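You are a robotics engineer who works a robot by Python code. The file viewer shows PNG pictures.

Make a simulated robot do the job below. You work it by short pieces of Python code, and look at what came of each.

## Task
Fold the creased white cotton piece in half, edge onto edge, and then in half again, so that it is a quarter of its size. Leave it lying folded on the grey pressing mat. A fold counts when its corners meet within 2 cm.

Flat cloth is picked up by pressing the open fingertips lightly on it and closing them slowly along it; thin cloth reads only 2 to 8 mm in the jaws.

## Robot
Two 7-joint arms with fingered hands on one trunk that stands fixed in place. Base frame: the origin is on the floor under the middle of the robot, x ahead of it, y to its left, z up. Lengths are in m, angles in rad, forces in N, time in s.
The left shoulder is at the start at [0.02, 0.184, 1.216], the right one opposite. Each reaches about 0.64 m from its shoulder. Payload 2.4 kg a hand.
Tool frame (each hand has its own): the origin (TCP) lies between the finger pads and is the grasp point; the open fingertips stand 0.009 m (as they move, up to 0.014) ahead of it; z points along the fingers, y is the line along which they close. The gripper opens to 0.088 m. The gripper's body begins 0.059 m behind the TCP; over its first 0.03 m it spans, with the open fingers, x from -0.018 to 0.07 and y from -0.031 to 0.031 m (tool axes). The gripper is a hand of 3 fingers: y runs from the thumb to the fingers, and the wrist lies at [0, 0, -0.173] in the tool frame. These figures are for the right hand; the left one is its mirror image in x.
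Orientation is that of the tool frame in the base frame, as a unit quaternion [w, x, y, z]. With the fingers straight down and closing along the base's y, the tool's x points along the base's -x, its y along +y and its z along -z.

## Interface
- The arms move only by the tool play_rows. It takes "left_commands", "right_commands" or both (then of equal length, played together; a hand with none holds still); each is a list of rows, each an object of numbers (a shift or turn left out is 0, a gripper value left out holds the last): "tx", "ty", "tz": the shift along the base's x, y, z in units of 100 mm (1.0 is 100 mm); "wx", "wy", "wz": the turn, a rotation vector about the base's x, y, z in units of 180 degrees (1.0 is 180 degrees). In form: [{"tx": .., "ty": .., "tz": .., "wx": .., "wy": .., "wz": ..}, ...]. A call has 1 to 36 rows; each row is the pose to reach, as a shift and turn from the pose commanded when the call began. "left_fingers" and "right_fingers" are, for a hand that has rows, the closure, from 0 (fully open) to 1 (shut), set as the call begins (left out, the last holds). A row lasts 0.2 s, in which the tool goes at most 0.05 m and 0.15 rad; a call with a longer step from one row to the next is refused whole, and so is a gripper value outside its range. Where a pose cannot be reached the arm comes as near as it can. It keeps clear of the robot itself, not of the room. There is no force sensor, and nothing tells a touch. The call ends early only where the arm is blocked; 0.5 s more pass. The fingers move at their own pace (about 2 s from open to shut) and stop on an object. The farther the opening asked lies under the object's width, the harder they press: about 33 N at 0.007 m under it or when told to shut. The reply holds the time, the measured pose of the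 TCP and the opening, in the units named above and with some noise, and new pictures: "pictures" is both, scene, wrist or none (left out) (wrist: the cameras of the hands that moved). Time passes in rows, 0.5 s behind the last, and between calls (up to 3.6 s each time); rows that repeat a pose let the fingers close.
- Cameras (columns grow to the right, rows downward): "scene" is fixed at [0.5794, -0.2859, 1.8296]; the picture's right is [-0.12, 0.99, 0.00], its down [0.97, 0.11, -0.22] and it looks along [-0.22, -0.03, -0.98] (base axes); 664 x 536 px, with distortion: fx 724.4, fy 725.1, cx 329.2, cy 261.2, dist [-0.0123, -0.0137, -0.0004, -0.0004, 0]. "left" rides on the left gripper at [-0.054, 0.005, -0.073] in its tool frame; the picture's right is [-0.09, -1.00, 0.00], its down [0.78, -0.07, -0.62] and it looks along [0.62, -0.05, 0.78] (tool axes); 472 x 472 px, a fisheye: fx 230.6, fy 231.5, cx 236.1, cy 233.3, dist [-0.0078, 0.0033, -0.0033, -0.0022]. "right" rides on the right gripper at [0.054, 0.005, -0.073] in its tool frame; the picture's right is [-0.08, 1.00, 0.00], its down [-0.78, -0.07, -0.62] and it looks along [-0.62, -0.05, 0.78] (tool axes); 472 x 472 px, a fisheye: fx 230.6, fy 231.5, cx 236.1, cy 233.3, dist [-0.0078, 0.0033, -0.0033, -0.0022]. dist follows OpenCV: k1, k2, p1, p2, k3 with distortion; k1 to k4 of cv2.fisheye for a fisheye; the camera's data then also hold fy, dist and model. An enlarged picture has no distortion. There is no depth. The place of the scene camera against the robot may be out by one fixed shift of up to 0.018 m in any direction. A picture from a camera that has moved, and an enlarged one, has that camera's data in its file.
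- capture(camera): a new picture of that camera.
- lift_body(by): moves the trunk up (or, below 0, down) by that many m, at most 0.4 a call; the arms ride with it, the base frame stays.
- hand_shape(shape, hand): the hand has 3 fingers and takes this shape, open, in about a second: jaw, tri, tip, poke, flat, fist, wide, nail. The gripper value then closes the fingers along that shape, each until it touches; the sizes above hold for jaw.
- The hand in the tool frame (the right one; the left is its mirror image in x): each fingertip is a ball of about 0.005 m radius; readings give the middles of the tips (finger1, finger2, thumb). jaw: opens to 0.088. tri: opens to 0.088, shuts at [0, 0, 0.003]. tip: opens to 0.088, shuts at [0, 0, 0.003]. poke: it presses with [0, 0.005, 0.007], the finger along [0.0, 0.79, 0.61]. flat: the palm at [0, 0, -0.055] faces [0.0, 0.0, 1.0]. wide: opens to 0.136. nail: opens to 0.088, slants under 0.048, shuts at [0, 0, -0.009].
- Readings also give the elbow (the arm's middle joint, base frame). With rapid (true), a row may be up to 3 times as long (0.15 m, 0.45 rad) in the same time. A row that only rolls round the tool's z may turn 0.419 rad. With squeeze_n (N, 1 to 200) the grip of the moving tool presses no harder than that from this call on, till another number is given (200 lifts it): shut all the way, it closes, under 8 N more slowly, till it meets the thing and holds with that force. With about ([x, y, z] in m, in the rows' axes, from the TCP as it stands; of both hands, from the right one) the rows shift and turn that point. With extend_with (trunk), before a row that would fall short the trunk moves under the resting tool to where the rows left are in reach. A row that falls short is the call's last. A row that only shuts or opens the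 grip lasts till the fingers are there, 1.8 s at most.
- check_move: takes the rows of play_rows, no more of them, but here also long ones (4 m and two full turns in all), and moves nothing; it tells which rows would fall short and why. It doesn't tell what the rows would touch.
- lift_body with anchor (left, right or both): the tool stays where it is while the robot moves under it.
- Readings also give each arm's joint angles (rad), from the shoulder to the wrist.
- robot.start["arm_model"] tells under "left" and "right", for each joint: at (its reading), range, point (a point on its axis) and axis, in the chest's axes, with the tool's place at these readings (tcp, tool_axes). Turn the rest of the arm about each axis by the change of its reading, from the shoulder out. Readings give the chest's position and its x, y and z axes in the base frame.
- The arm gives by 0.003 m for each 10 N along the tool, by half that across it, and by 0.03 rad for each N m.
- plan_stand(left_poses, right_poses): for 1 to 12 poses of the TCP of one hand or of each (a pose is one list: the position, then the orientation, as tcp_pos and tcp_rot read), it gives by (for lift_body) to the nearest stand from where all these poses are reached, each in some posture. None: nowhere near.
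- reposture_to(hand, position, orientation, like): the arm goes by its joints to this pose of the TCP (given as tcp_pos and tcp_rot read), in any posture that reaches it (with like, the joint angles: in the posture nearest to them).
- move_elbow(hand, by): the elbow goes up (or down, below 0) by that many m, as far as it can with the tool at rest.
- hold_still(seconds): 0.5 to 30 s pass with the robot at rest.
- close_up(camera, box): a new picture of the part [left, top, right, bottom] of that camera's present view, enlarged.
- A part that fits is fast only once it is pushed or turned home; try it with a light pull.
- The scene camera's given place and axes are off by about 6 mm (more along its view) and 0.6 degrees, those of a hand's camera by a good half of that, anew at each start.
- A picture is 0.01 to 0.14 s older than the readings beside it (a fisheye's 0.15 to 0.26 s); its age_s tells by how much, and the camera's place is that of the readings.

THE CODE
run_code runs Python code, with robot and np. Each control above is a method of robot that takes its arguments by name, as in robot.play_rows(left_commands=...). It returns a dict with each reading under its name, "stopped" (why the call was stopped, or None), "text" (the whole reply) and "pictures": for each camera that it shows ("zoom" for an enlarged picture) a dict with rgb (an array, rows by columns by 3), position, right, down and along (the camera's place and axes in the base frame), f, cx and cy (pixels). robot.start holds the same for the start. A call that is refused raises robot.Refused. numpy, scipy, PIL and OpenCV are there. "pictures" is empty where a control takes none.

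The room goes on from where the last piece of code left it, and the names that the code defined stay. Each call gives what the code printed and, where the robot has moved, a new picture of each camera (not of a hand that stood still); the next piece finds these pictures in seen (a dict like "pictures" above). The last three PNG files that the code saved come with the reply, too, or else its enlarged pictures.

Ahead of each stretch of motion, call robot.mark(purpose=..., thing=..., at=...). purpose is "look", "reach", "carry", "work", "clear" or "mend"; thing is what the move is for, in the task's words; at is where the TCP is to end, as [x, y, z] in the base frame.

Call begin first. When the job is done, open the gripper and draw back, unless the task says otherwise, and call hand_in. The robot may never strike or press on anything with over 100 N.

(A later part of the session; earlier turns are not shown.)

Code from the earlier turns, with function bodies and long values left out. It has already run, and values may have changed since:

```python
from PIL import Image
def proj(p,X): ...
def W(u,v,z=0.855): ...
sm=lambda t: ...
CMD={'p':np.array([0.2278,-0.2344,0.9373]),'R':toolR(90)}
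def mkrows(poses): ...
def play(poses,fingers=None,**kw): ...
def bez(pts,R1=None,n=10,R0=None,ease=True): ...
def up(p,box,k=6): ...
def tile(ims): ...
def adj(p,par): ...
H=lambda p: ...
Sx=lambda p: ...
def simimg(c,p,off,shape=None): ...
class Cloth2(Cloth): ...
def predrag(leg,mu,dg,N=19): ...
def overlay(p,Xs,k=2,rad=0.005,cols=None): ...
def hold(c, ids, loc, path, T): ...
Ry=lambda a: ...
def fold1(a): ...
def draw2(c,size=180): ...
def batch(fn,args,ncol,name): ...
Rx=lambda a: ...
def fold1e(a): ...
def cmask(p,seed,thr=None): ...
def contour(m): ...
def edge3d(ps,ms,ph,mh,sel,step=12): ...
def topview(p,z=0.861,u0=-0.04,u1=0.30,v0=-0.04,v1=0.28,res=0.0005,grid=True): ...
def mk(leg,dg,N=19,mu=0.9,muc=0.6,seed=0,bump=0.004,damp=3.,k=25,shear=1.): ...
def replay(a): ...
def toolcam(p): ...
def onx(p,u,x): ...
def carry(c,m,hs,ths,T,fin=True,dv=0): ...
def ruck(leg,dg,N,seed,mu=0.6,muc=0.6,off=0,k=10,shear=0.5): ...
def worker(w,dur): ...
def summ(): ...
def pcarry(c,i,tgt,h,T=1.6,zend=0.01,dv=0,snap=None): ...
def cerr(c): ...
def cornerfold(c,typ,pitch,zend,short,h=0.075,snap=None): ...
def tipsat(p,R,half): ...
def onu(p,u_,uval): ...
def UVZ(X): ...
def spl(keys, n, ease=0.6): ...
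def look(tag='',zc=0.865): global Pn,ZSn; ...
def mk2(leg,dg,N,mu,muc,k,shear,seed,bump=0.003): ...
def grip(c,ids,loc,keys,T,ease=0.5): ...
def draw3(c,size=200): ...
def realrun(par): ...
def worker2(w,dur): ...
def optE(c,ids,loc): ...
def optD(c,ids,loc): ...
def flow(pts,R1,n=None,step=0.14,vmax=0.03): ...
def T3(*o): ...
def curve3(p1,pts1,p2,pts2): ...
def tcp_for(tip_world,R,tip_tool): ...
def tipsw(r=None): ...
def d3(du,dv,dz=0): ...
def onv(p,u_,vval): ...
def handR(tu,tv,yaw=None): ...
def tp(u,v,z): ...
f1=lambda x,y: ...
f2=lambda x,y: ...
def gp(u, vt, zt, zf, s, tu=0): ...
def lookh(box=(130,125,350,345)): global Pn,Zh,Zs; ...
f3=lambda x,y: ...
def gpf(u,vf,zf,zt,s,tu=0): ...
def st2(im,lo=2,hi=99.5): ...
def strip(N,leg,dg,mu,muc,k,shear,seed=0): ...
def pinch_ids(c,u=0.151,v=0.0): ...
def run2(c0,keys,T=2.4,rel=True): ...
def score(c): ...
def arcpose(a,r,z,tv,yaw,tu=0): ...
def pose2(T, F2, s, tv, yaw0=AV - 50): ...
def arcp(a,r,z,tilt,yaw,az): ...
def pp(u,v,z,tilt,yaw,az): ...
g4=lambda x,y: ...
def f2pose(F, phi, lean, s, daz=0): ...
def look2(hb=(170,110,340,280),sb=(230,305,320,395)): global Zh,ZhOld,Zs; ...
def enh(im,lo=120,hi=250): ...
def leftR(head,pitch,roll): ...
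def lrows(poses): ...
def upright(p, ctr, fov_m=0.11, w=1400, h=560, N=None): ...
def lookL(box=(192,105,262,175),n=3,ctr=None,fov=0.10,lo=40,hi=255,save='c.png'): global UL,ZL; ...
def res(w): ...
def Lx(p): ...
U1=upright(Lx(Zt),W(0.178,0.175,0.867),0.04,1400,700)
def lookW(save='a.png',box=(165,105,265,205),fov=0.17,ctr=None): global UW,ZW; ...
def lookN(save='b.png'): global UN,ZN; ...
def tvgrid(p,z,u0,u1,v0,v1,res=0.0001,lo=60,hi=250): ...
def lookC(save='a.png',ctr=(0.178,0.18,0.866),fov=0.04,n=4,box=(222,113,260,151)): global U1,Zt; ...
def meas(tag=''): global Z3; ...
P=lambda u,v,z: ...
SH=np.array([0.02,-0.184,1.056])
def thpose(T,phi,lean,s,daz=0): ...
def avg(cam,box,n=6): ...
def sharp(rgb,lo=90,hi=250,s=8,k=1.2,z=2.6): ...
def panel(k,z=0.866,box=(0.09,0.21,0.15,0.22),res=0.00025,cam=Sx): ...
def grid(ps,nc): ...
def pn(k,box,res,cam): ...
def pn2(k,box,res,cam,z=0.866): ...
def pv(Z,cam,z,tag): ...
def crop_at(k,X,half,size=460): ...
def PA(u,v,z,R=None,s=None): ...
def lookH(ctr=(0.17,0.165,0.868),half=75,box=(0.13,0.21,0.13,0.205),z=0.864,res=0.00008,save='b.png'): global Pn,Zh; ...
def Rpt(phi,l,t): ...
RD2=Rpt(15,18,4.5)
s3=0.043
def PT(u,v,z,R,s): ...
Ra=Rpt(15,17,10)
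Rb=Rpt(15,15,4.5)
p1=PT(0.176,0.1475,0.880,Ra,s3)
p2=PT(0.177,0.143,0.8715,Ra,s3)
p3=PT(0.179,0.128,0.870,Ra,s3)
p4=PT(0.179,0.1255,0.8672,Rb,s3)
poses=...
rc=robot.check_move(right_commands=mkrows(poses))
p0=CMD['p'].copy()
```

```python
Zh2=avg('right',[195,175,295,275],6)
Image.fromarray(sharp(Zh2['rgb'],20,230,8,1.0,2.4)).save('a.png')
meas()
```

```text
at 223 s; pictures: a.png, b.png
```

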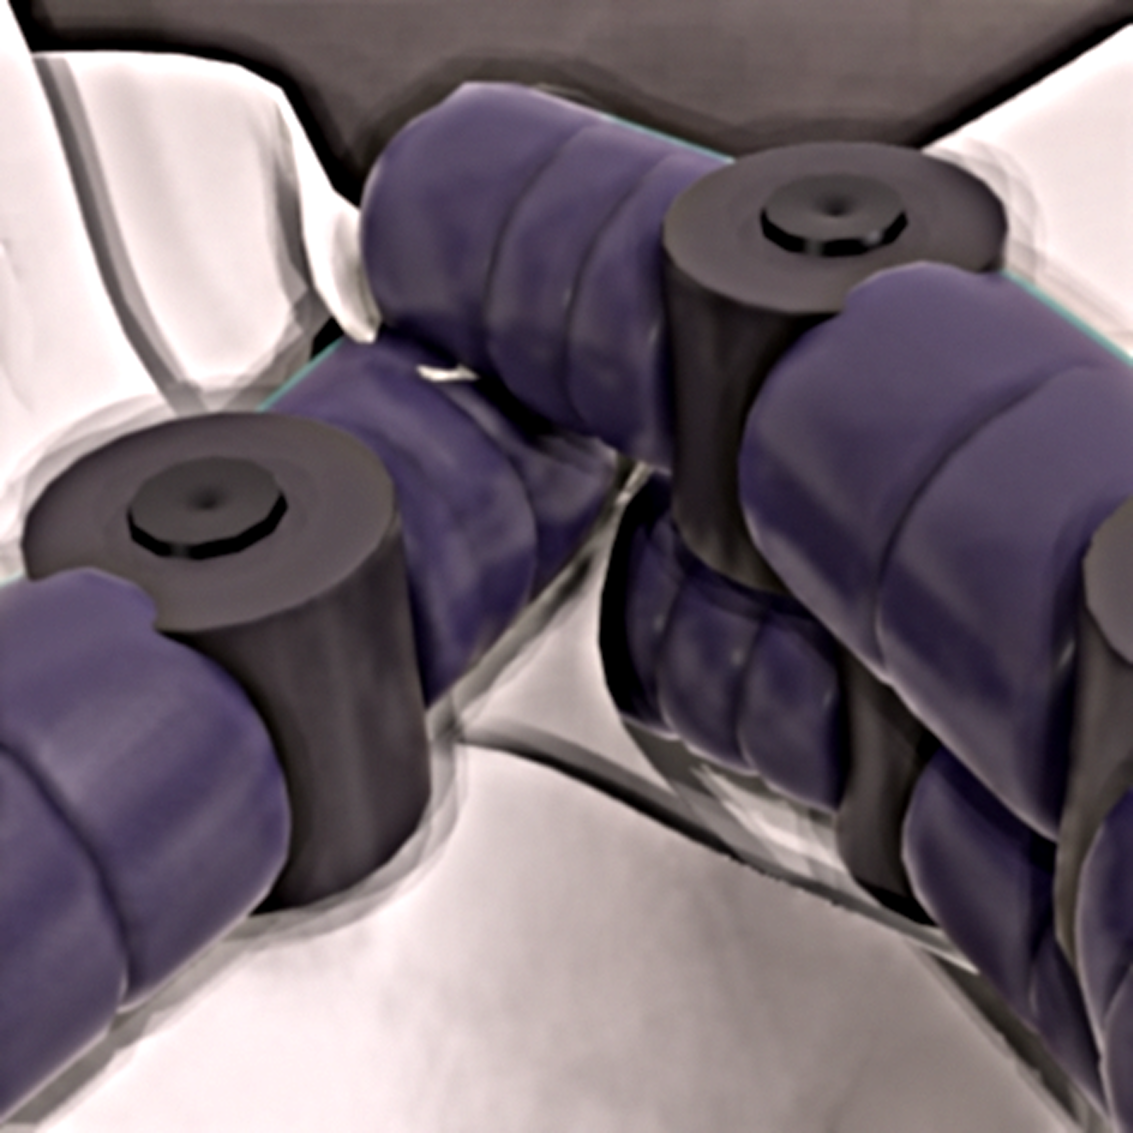

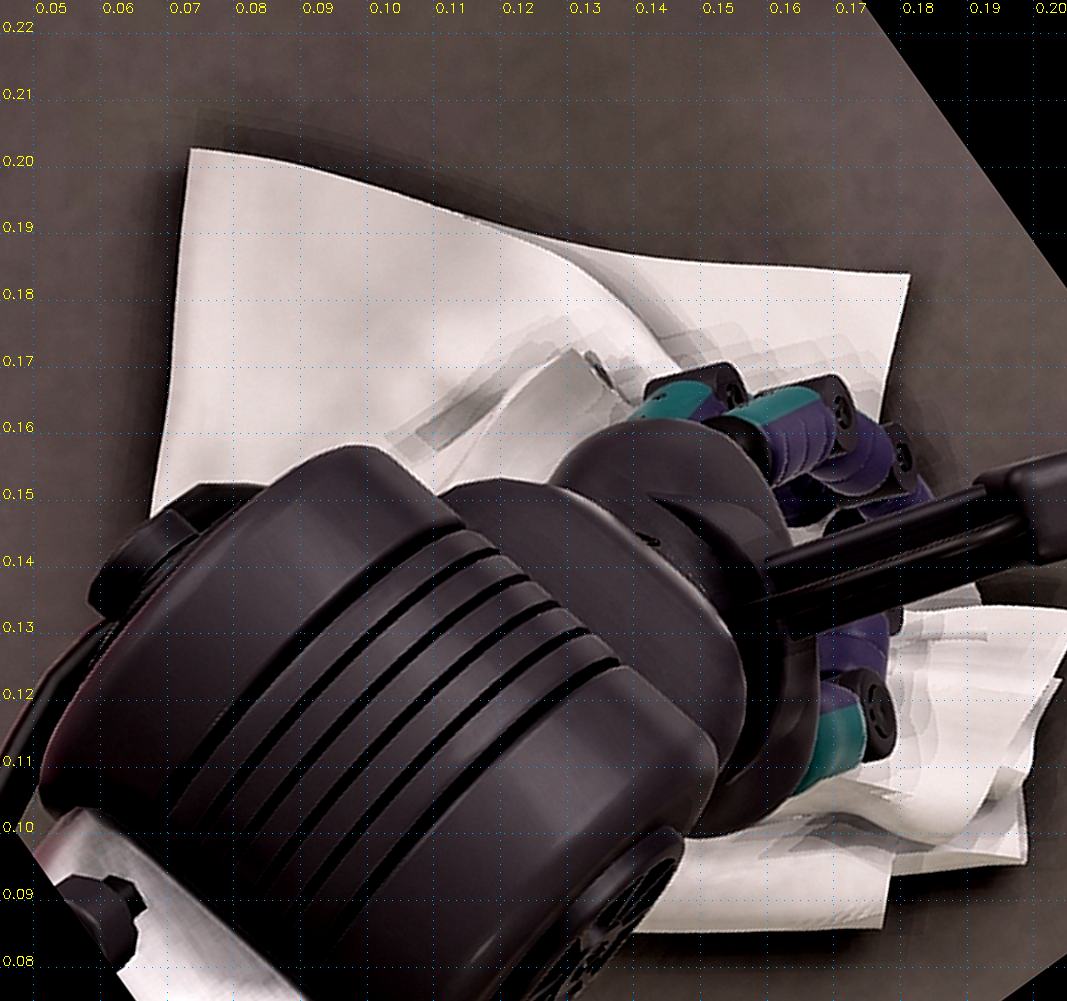

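```python
p0=CMD['p'].copy()
steps=[(0,0,0.002),(-0.001,0.0005,0.005),(-0.003,0.0015,0.011),(-0.006,0.003,0.018),(-0.009,0.004,0.024)]
poses=[(p0+d3(*s),Rb) for s in steps]
robot.mark(purpose='mend',thing='white cotton piece (corner rolled under)',at=[float(x) for x in poses[-1][0]])
r=play(poses)
print(UVZ(tipsw()).round(4))
lookH(ctr=(0.16,0.15,0.875),half=90,box=(0.11,0.21,0.105,0.2),res=0.0001)
lookL(save='a.png',ctr=W(0.165,0.145,0.878))
```

```text
t 224.1 stop None pos [0.4835, -0.3458, 0.8957] rot [0.008, 0.962, 0.237, 0.137] open 0.0001
 tips [[0.0075, 0.0002, 0.0038], [-0.0076, 0.0057, 0.004], [0.0001, 0.0, 0.0026]] q [1.888, 0.606, 0.614, 0.714, -0.702, -1.059, 0.927] elbow [0.2246, -0.3086, 1.1014] chest [0.001, -0.0004, 1.0553]
 err mm [ 1.2 -1.1 -1.1] deg [-0.05 -0.14 -0.13]
[[0.1693 0.1494 0.894 ]
 [0.1538 0.1512 0.8903]
 [0.1621 0.1473 0.8932]]
at 224 s; pictures: scene, right, b.png, a.png
```

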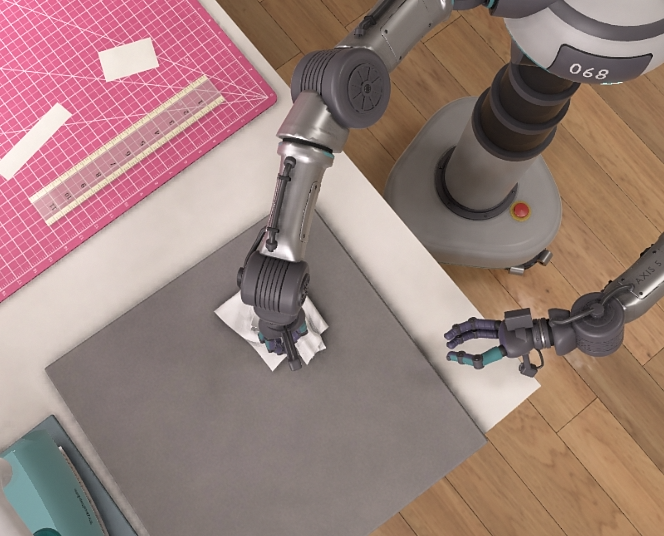

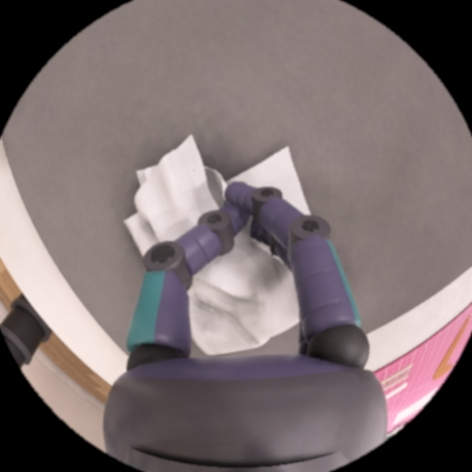

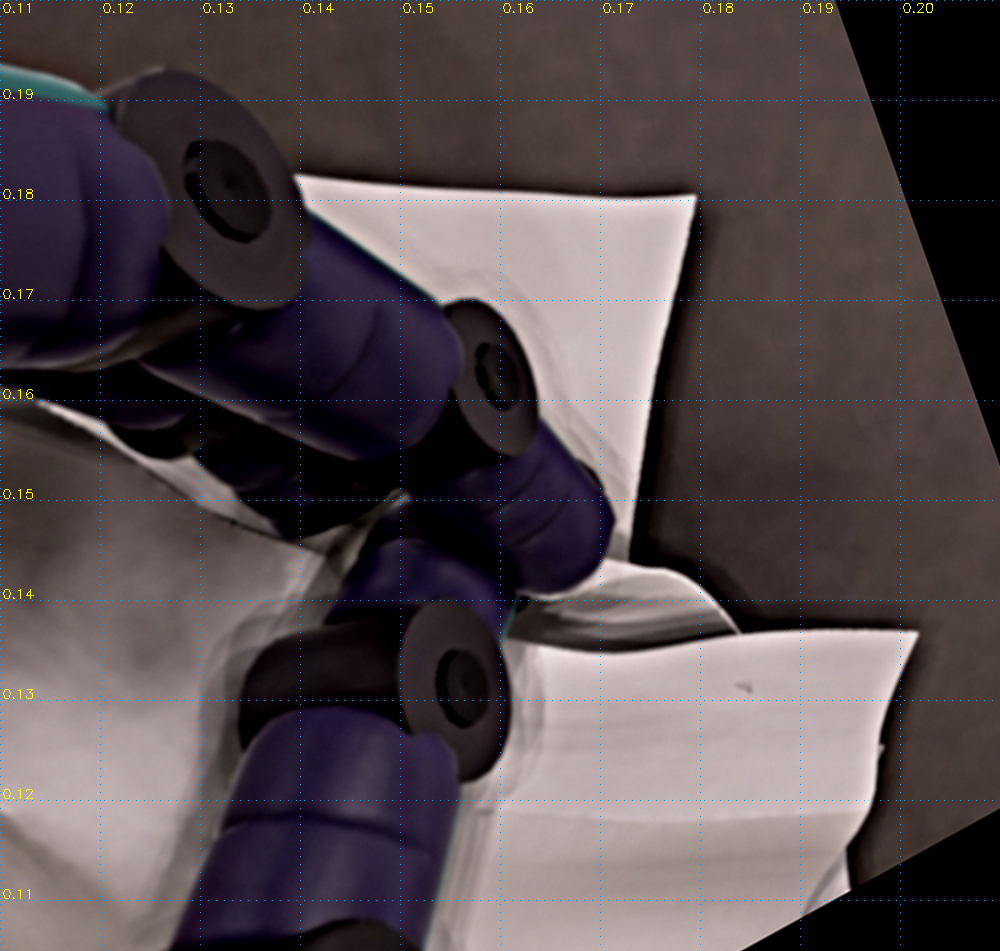

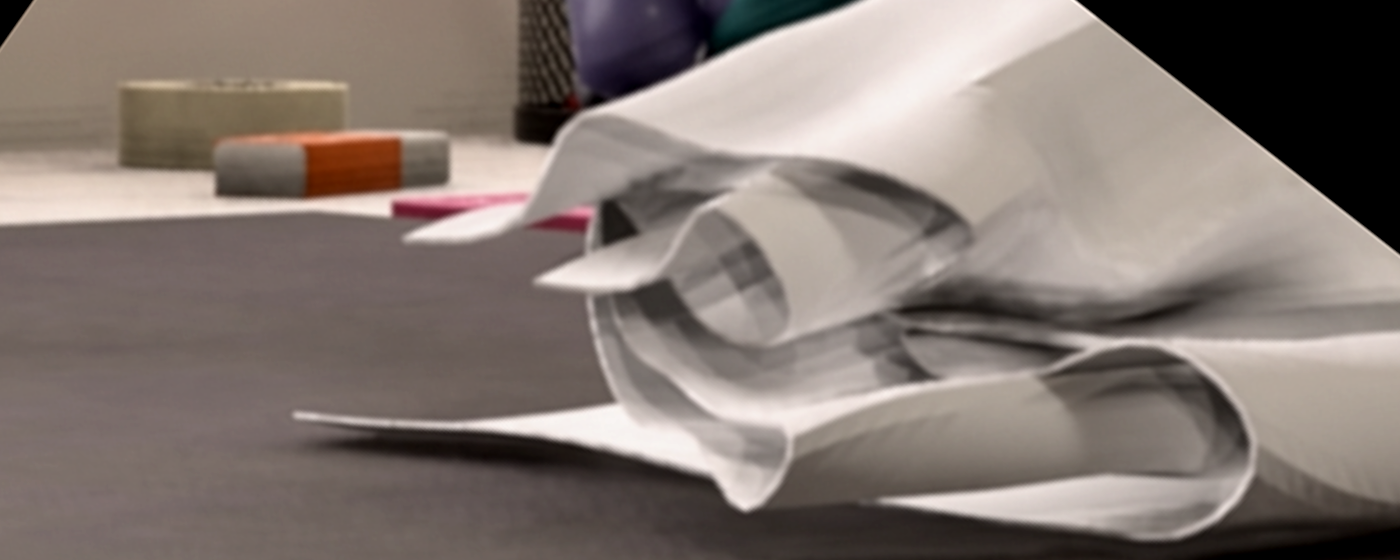

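```python
meas()
lookC('a.png',ctr=(0.15,0.158,0.876),fov=0.06,n=6,box=(196,112,252,168))
for X in [(0.15,0.165,0.865),(0.15,0.165,0.88),(0.135,0.18,0.87),(0.15,0.185,0.865),(0.1815,0.185,0.863),(0.11,0.195,0.865),(0.154,0.151,0.89)]:
    print(X,proj(U1,W(*X))[0].round())
```

```text
(0.15, 0.165, 0.865) [594. 641.]
(0.15, 0.165, 0.88) [593. 299.]
(0.135, 0.18, 0.87) [627. 482.]
(0.15, 0.185, 0.865) [307. 604.]
(0.1815, 0.185, 0.863) [-267.  703.]
(0.11, 0.195, 0.865) [806. 530.]
(0.154, 0.151, 0.89) [740.  80.]
at 224 s; pictures: b.png, a.png
```

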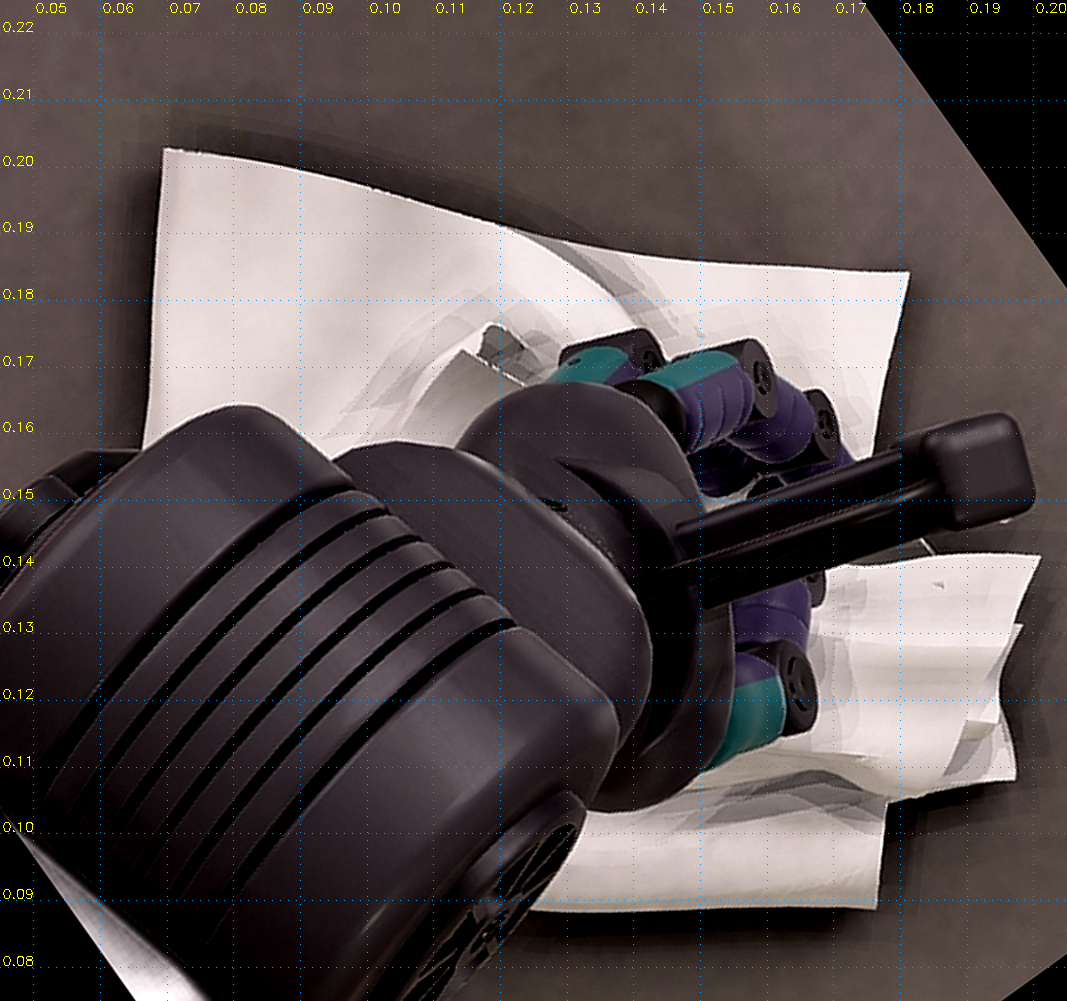

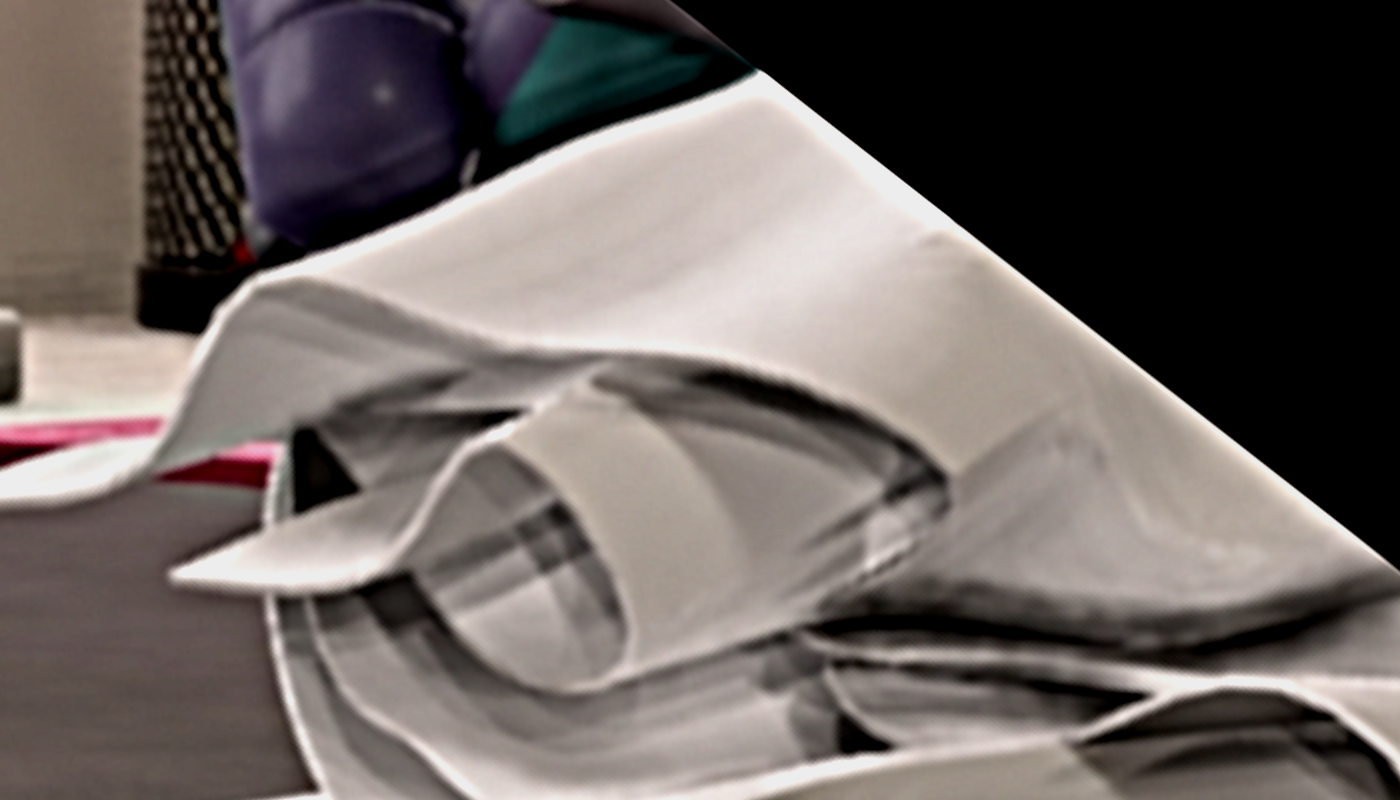

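```python
p0=CMD['p'].copy()
Rc=Rpt(10,12,36)
pc=p0+d3(-0.004,0.002,0.010)
poses=bez([p0,pc],Rc,6)
robot.mark(purpose='mend',thing='white cotton piece (corner rolled under)',at=[float(x) for x in pc])
rc=robot.check_move(right_commands=mkrows(poses));assert 'every row' in rc['text']
r=play(poses)
print(UVZ(tipsw()).round(4))
meas()
lookL(save='a.png',ctr=W(0.16,0.155,0.882))
```

```text
t 226.0 stop None pos [0.4812, -0.3479, 0.906] rot [0.268, 0.898, 0.295, 0.184] open 0.0001
 tips [[0.0075, 0.0002, 0.0038], [-0.0076, 0.0057, 0.004], [0.0001, 0.0, 0.0026]] q [2.211, 0.417, 0.119, 1.372, -1.375, -0.513, 1.709] elbow [0.2134, -0.2762, 1.1692] chest [0.0011, -0.0, 1.0558]
 err mm [ 0.6  1.  -0.8] deg [-0.01 -0.33  0.32]
[[0.1661 0.1497 0.9044]
 [0.1505 0.1536 0.9049]
 [0.1587 0.1485 0.904 ]]
at 226 s; pictures: scene, right, b.png, a.png
```

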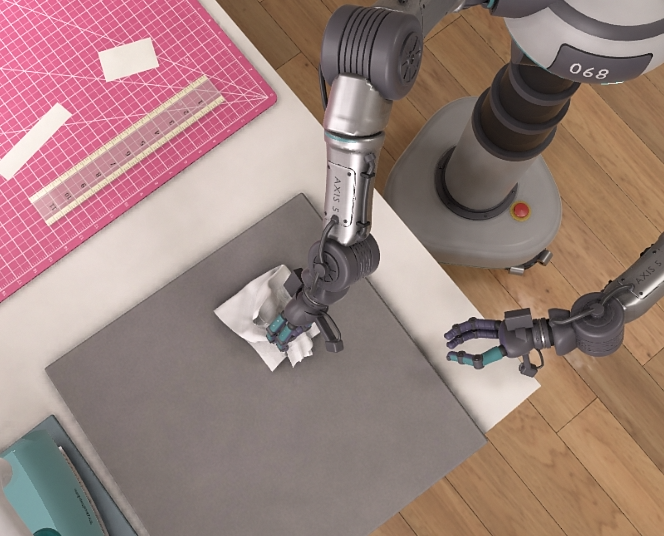

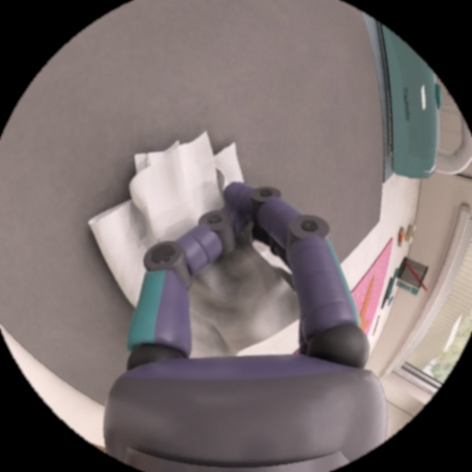

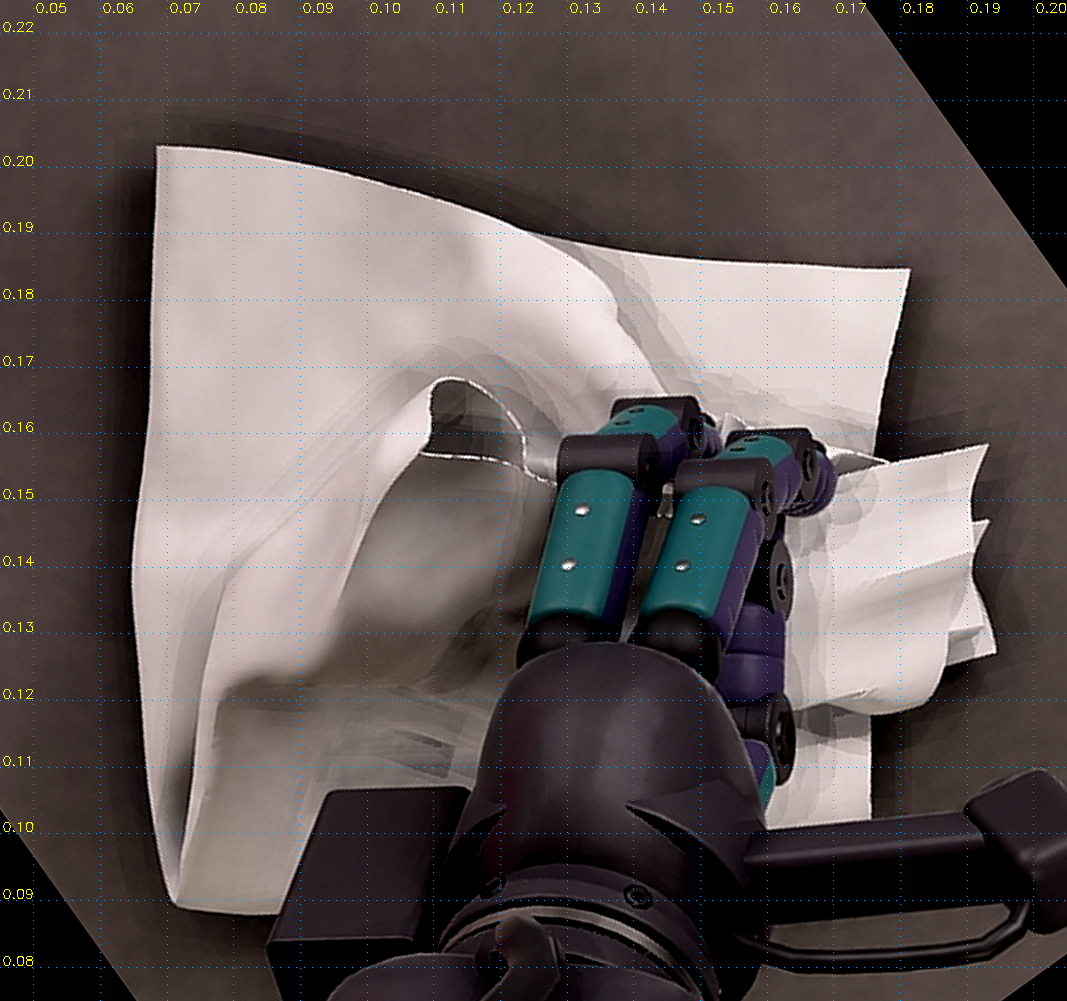

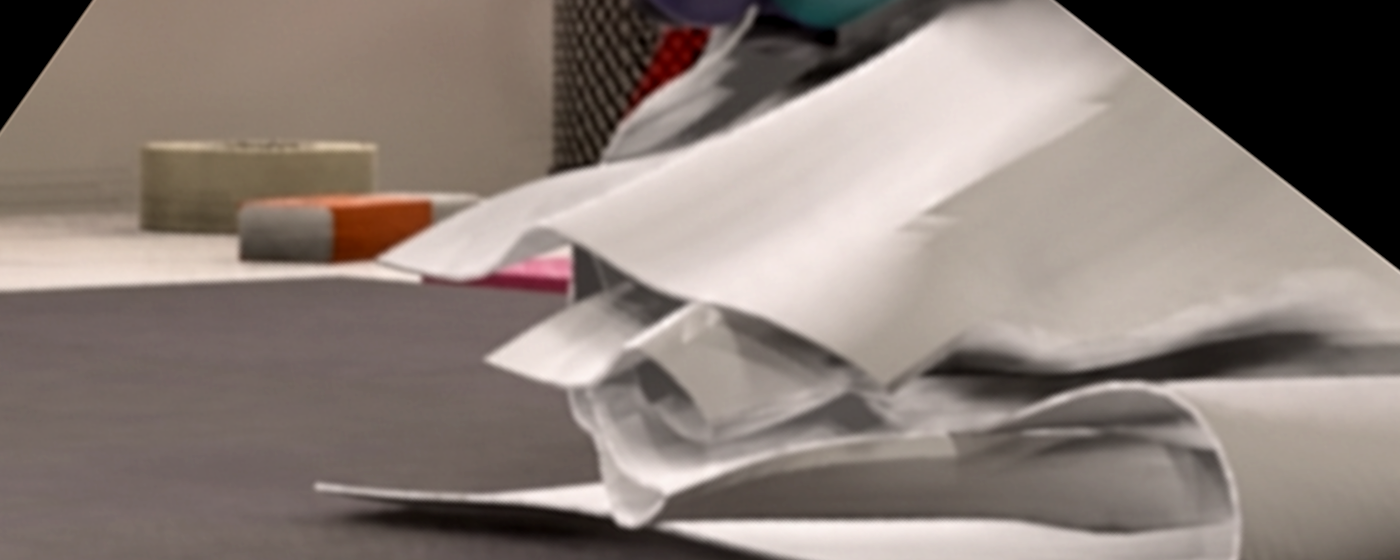

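```python
ZE2=avg('scene',[232,300,292,360],10)
q=dict(ZE2);q['rgb']=sharp(ZE2['rgb'],100,270,8,1.0,1)
Image.fromarray(tvgrid(Sx(q),0.885,0.105,0.18,0.145,0.2,res=0.00006,lo=0,hi=255)).save('b.png')
ZG=avg('left',[200,130,255,185],8)
UG=upright(Lx(ZG),W(0.16,0.155,0.886),0.06,1400,1000)
Image.fromarray(sharp(UG['rgb'],20,260,14,0.8,1)).save('a.png')
Zh2=avg('right',[200,130,330,260],6)
Image.fromarray(sharp(Zh2['rgb'],20,240,8,1.0,2.4)).save('c.png')
```

```text
at 226 s; pictures: b.png, a.png, c.png
```

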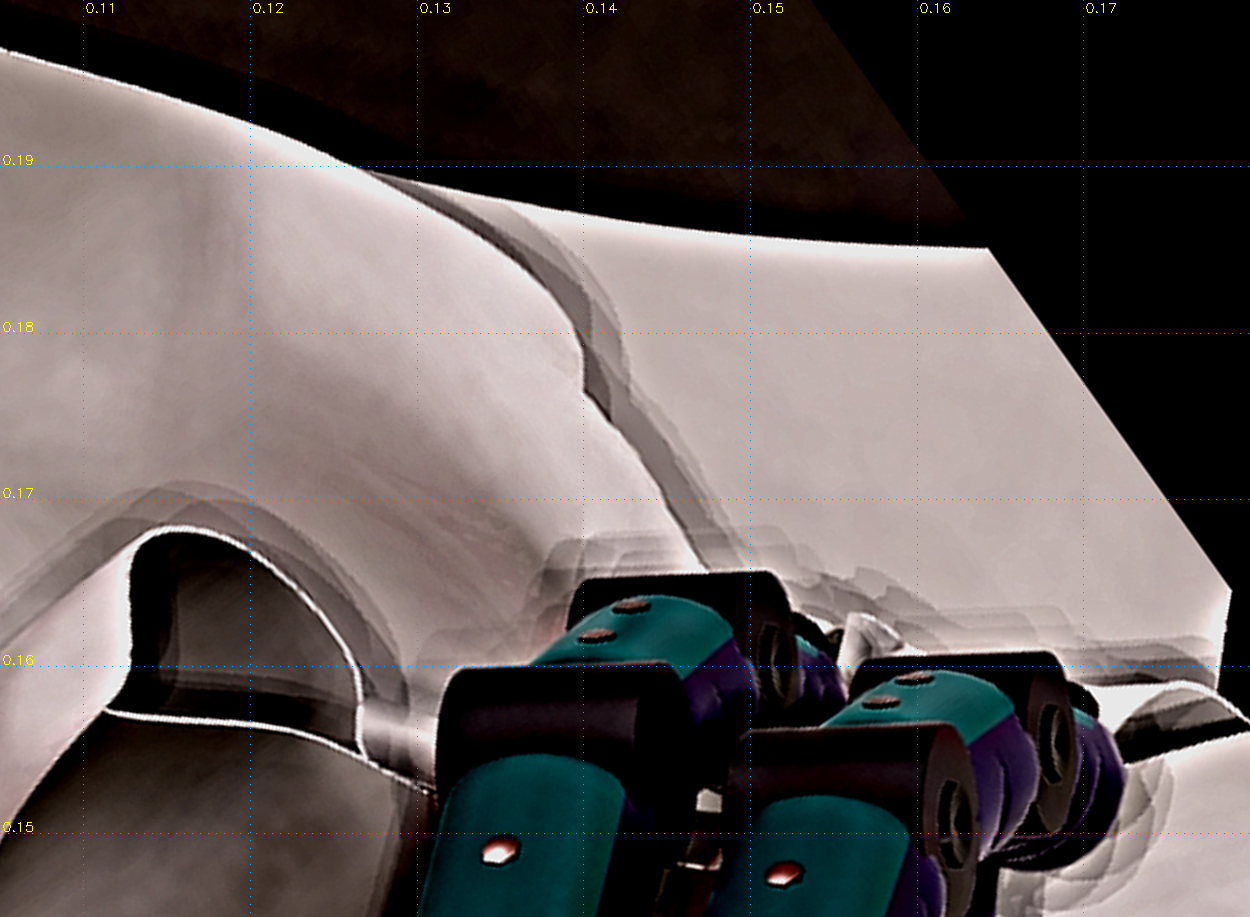

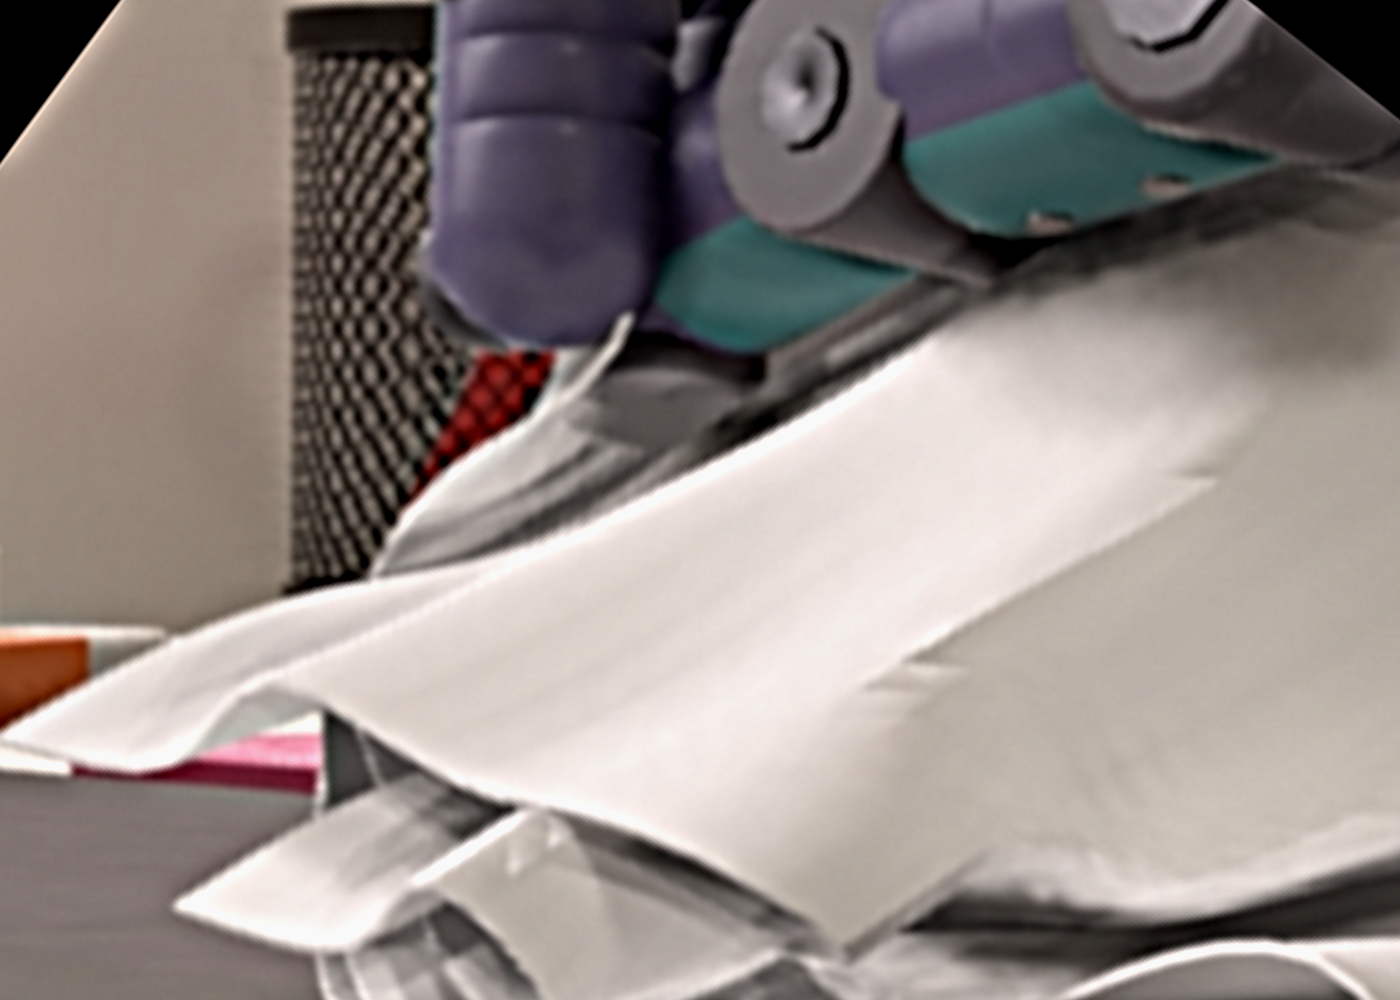

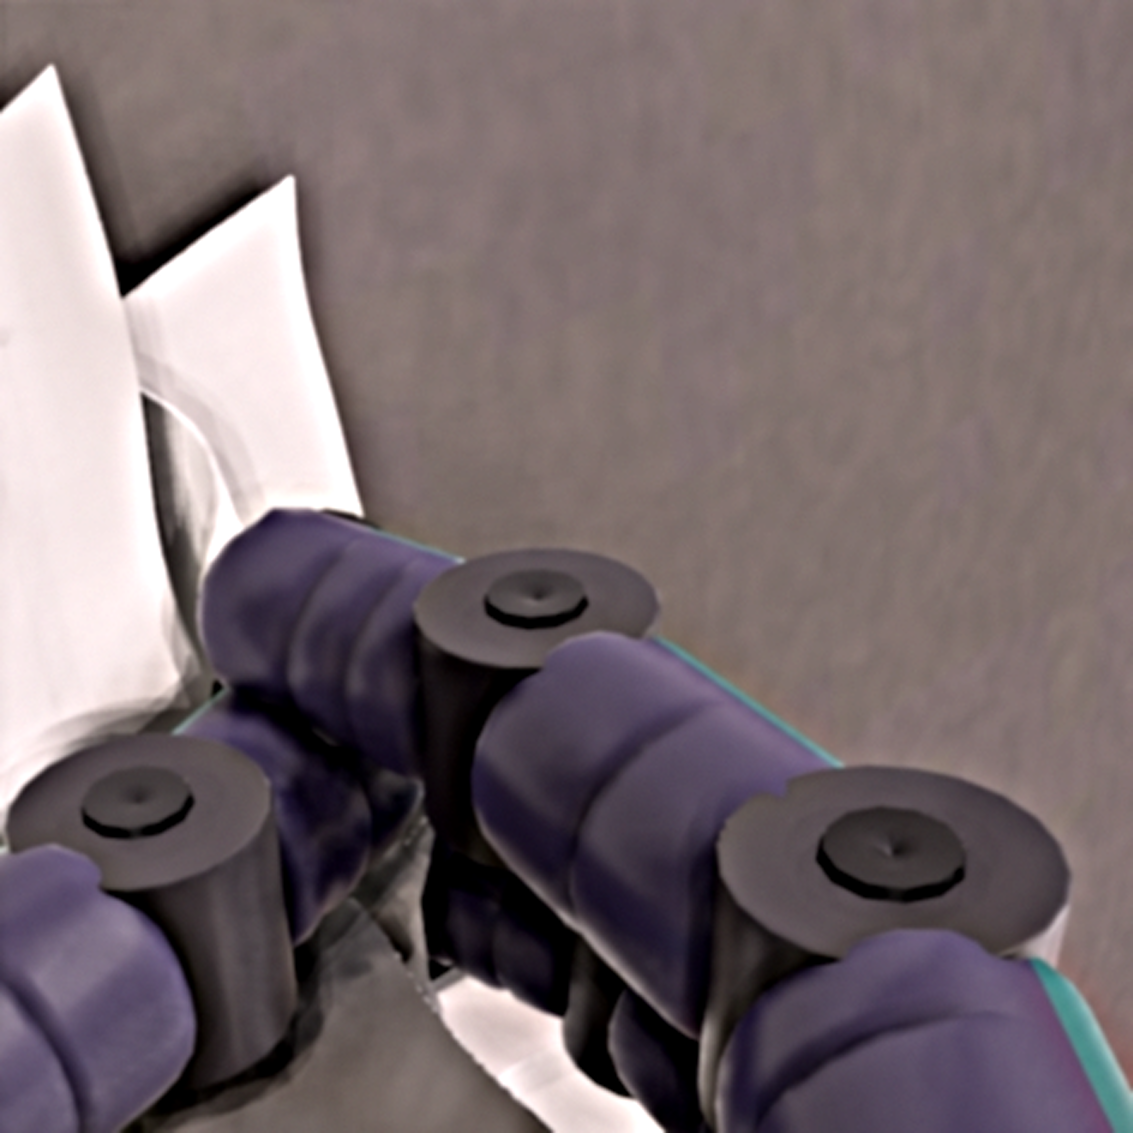

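```python
p0=CMD['p'].copy();print(UVZ(p0))
q1=W(0.161,0.1515,0.8825);q2=W(0.1525,0.1385,0.881)
poses=bez([p0,W(0.161,0.152,0.895),q1],Rc,4)+[(q1+(q2-q1)*t,Rc) for t in (0.25,0.5,0.75,1)]
robot.mark(purpose='mend',thing='white cotton piece (corner rolled under)',at=[float(x) for x in q2])
rc=robot.check_move(right_commands=mkrows(poses));assert 'every row' in rc['text']
r=play(poses)
print(UVZ(tipsw()).round(4))
def lookS(box=(225,292,305,372),uvbox=(0.09,0.20,0.12,0.205),z=0.868,res=0.00009,save='b.png',n=6):
    global ZE2
    ZE2=avg('scene',box,n);q=dict(ZE2);q['rgb']=sharp(ZE2['rgb'],70,270,8,1.0,1)
    Image.fromarray(tvgrid(Sx(q),z,*uvbox,res=res,lo=0,hi=255)).save(save)
lookS();lookL(save='a.png',ctr=W(0.155,0.145,0.876))
```

```text
[[0.15726139 0.14728281 0.90677572]]
t 228.4 stop None pos [0.4701, -0.3446, 0.8812] rot [0.268, 0.898, 0.296, 0.183] open 0.0001
 tips [[0.0075, 0.0002, 0.0038], [-0.0076, 0.0057, 0.004], [0.0001, 0.0, 0.0026]] q [2.182, 0.379, 0.061, 1.442, -1.506, -0.438, 1.909] elbow [0.2169, -0.2711, 1.1612] chest [0.0011, -0.0, 1.0553]
 err mm [-1.1  0.9  0.2] deg [-0.06 -0.2   0.39]
[[0.1601 0.1398 0.8796]
 [0.1445 0.1437 0.8801]
 [0.1527 0.1386 0.8792]]
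at 229 s; pictures: scene, right, b.png, a.png
```

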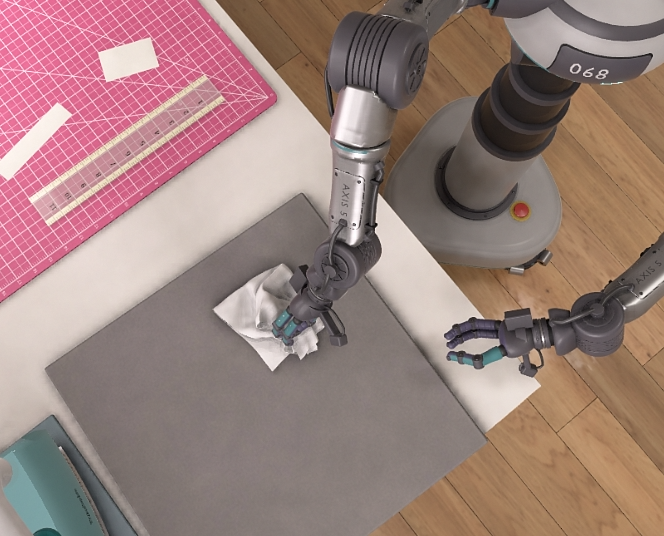

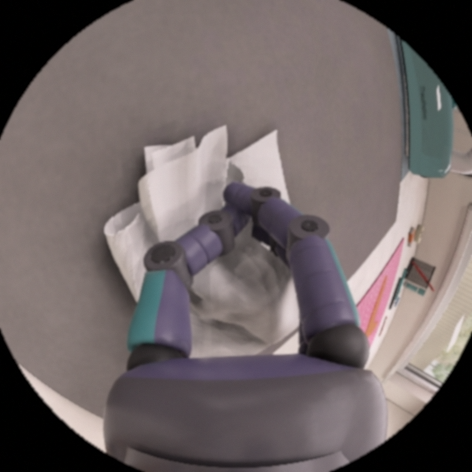

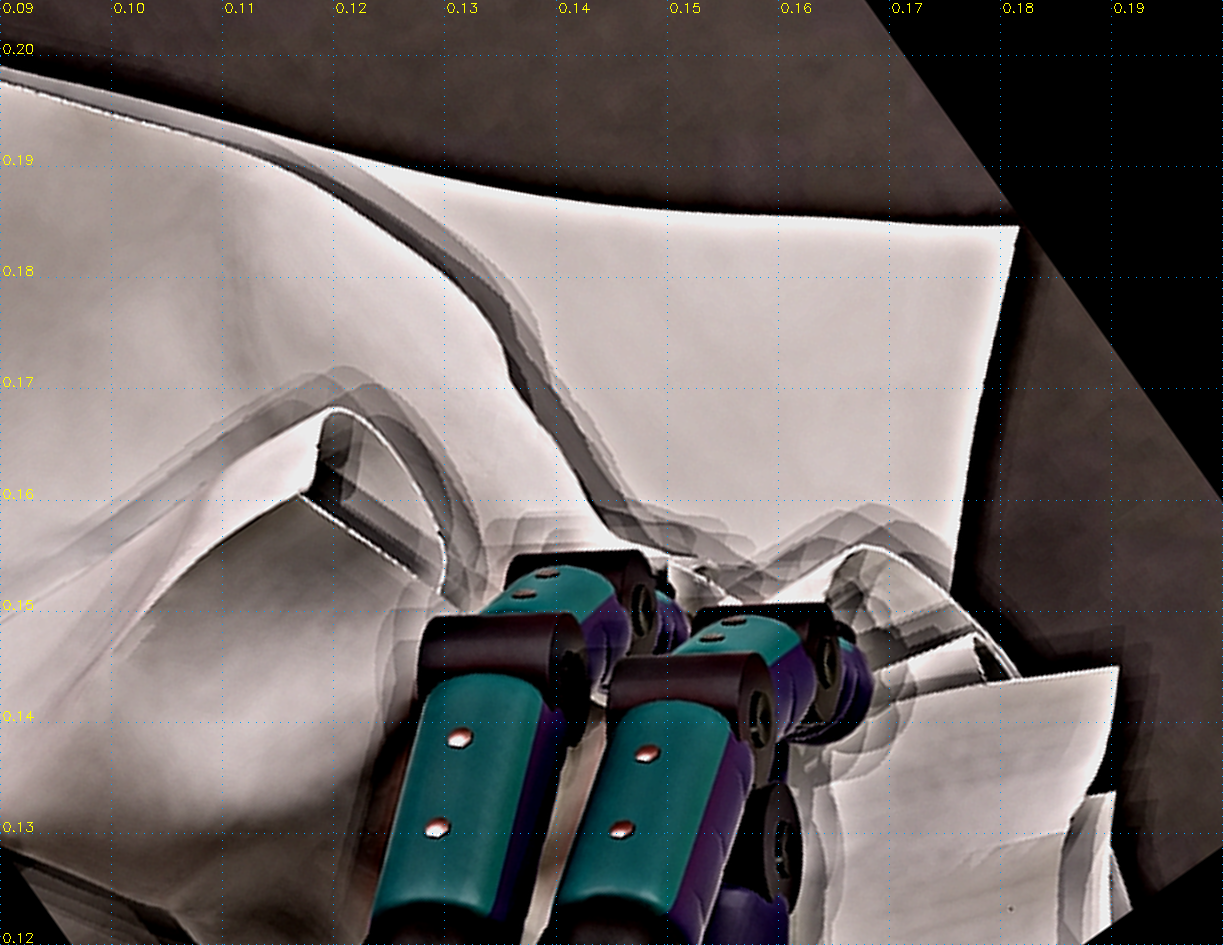

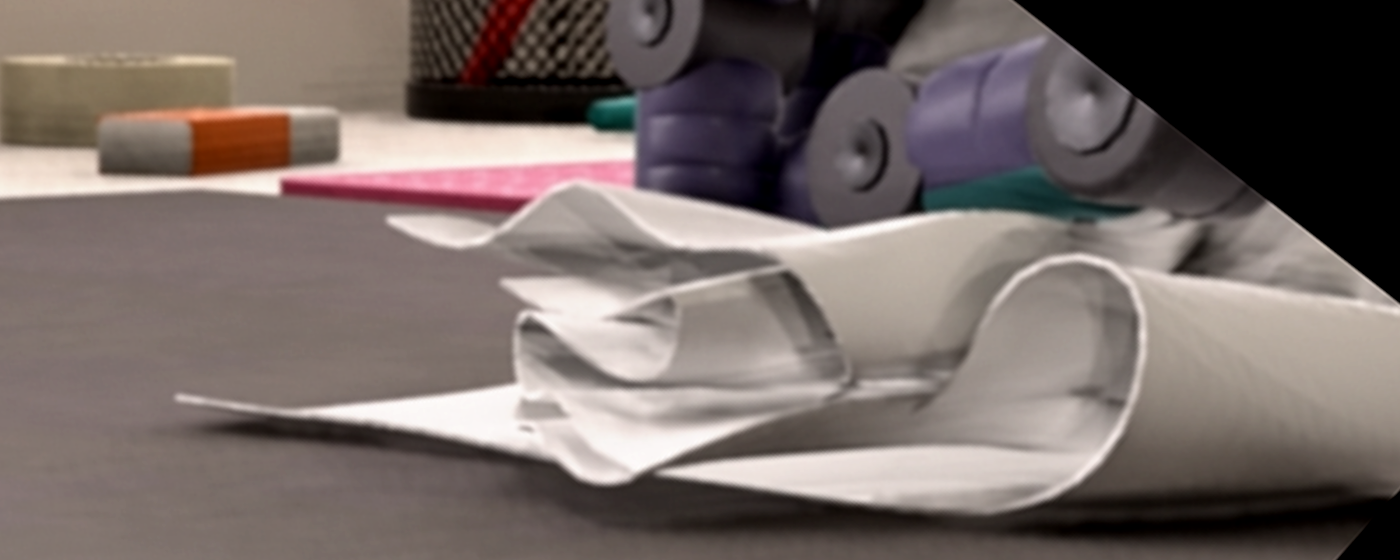

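```python
p0=CMD['p'].copy()
Rd=Rpt(35,22,24)
rise=[(p0+d3(0,-0.001,0.003),Rc),(p0+d3(0,-0.002,0.008),Rc),(p0+d3(0,-0.002,0.016),Rc)]
pe=W(0.150,0.135,0.925)
poses=rise+bez([rise[-1][0],p0+d3(0,-0.002,0.034),pe],Rd,5,R0=Rc)
robot.mark(purpose='mend',thing='white cotton piece (corner rolled under)',at=[float(x) for x in pe])
rc=robot.check_move(right_commands=mkrows(poses));assert 'every row' in rc['text']
r=play(poses,fingers=0.7)
print(UVZ(tipsw()).round(4))
meas();lookL(save='a.png',ctr=W(0.16,0.145,0.876))
lookH(ctr=(0.16,0.15,0.87),half=90,box=(0.09,0.22,0.08,0.21),res=0.00013,save='c.png',z=0.868)
```

```text
t 230.5 stop None pos [0.4679, -0.346, 0.9244] rot [0.19, 0.956, 0.1, 0.2] open 0.0276
 tips [[0.0088, 0.0184, 0.0037], [-0.0083, 0.0183, 0.003], [0.0003, -0.0201, 0.0025]] q [2.29, 0.468, 0.162, 1.379, -1.171, -0.63, 1.894] elbow [0.1992, -0.2895, 1.1803] chest [0.0011, -0.0, 1.0553]
 err mm [ 0.9 -1.4 -0.6] deg [ 0.23 -0.07  0.07]
[[0.1479 0.1559 0.9317]
 [0.1334 0.1485 0.9264]
 [0.1608 0.123  0.9143]]
at 230 s; pictures: scene, right, b.png, a.png, c.png
```

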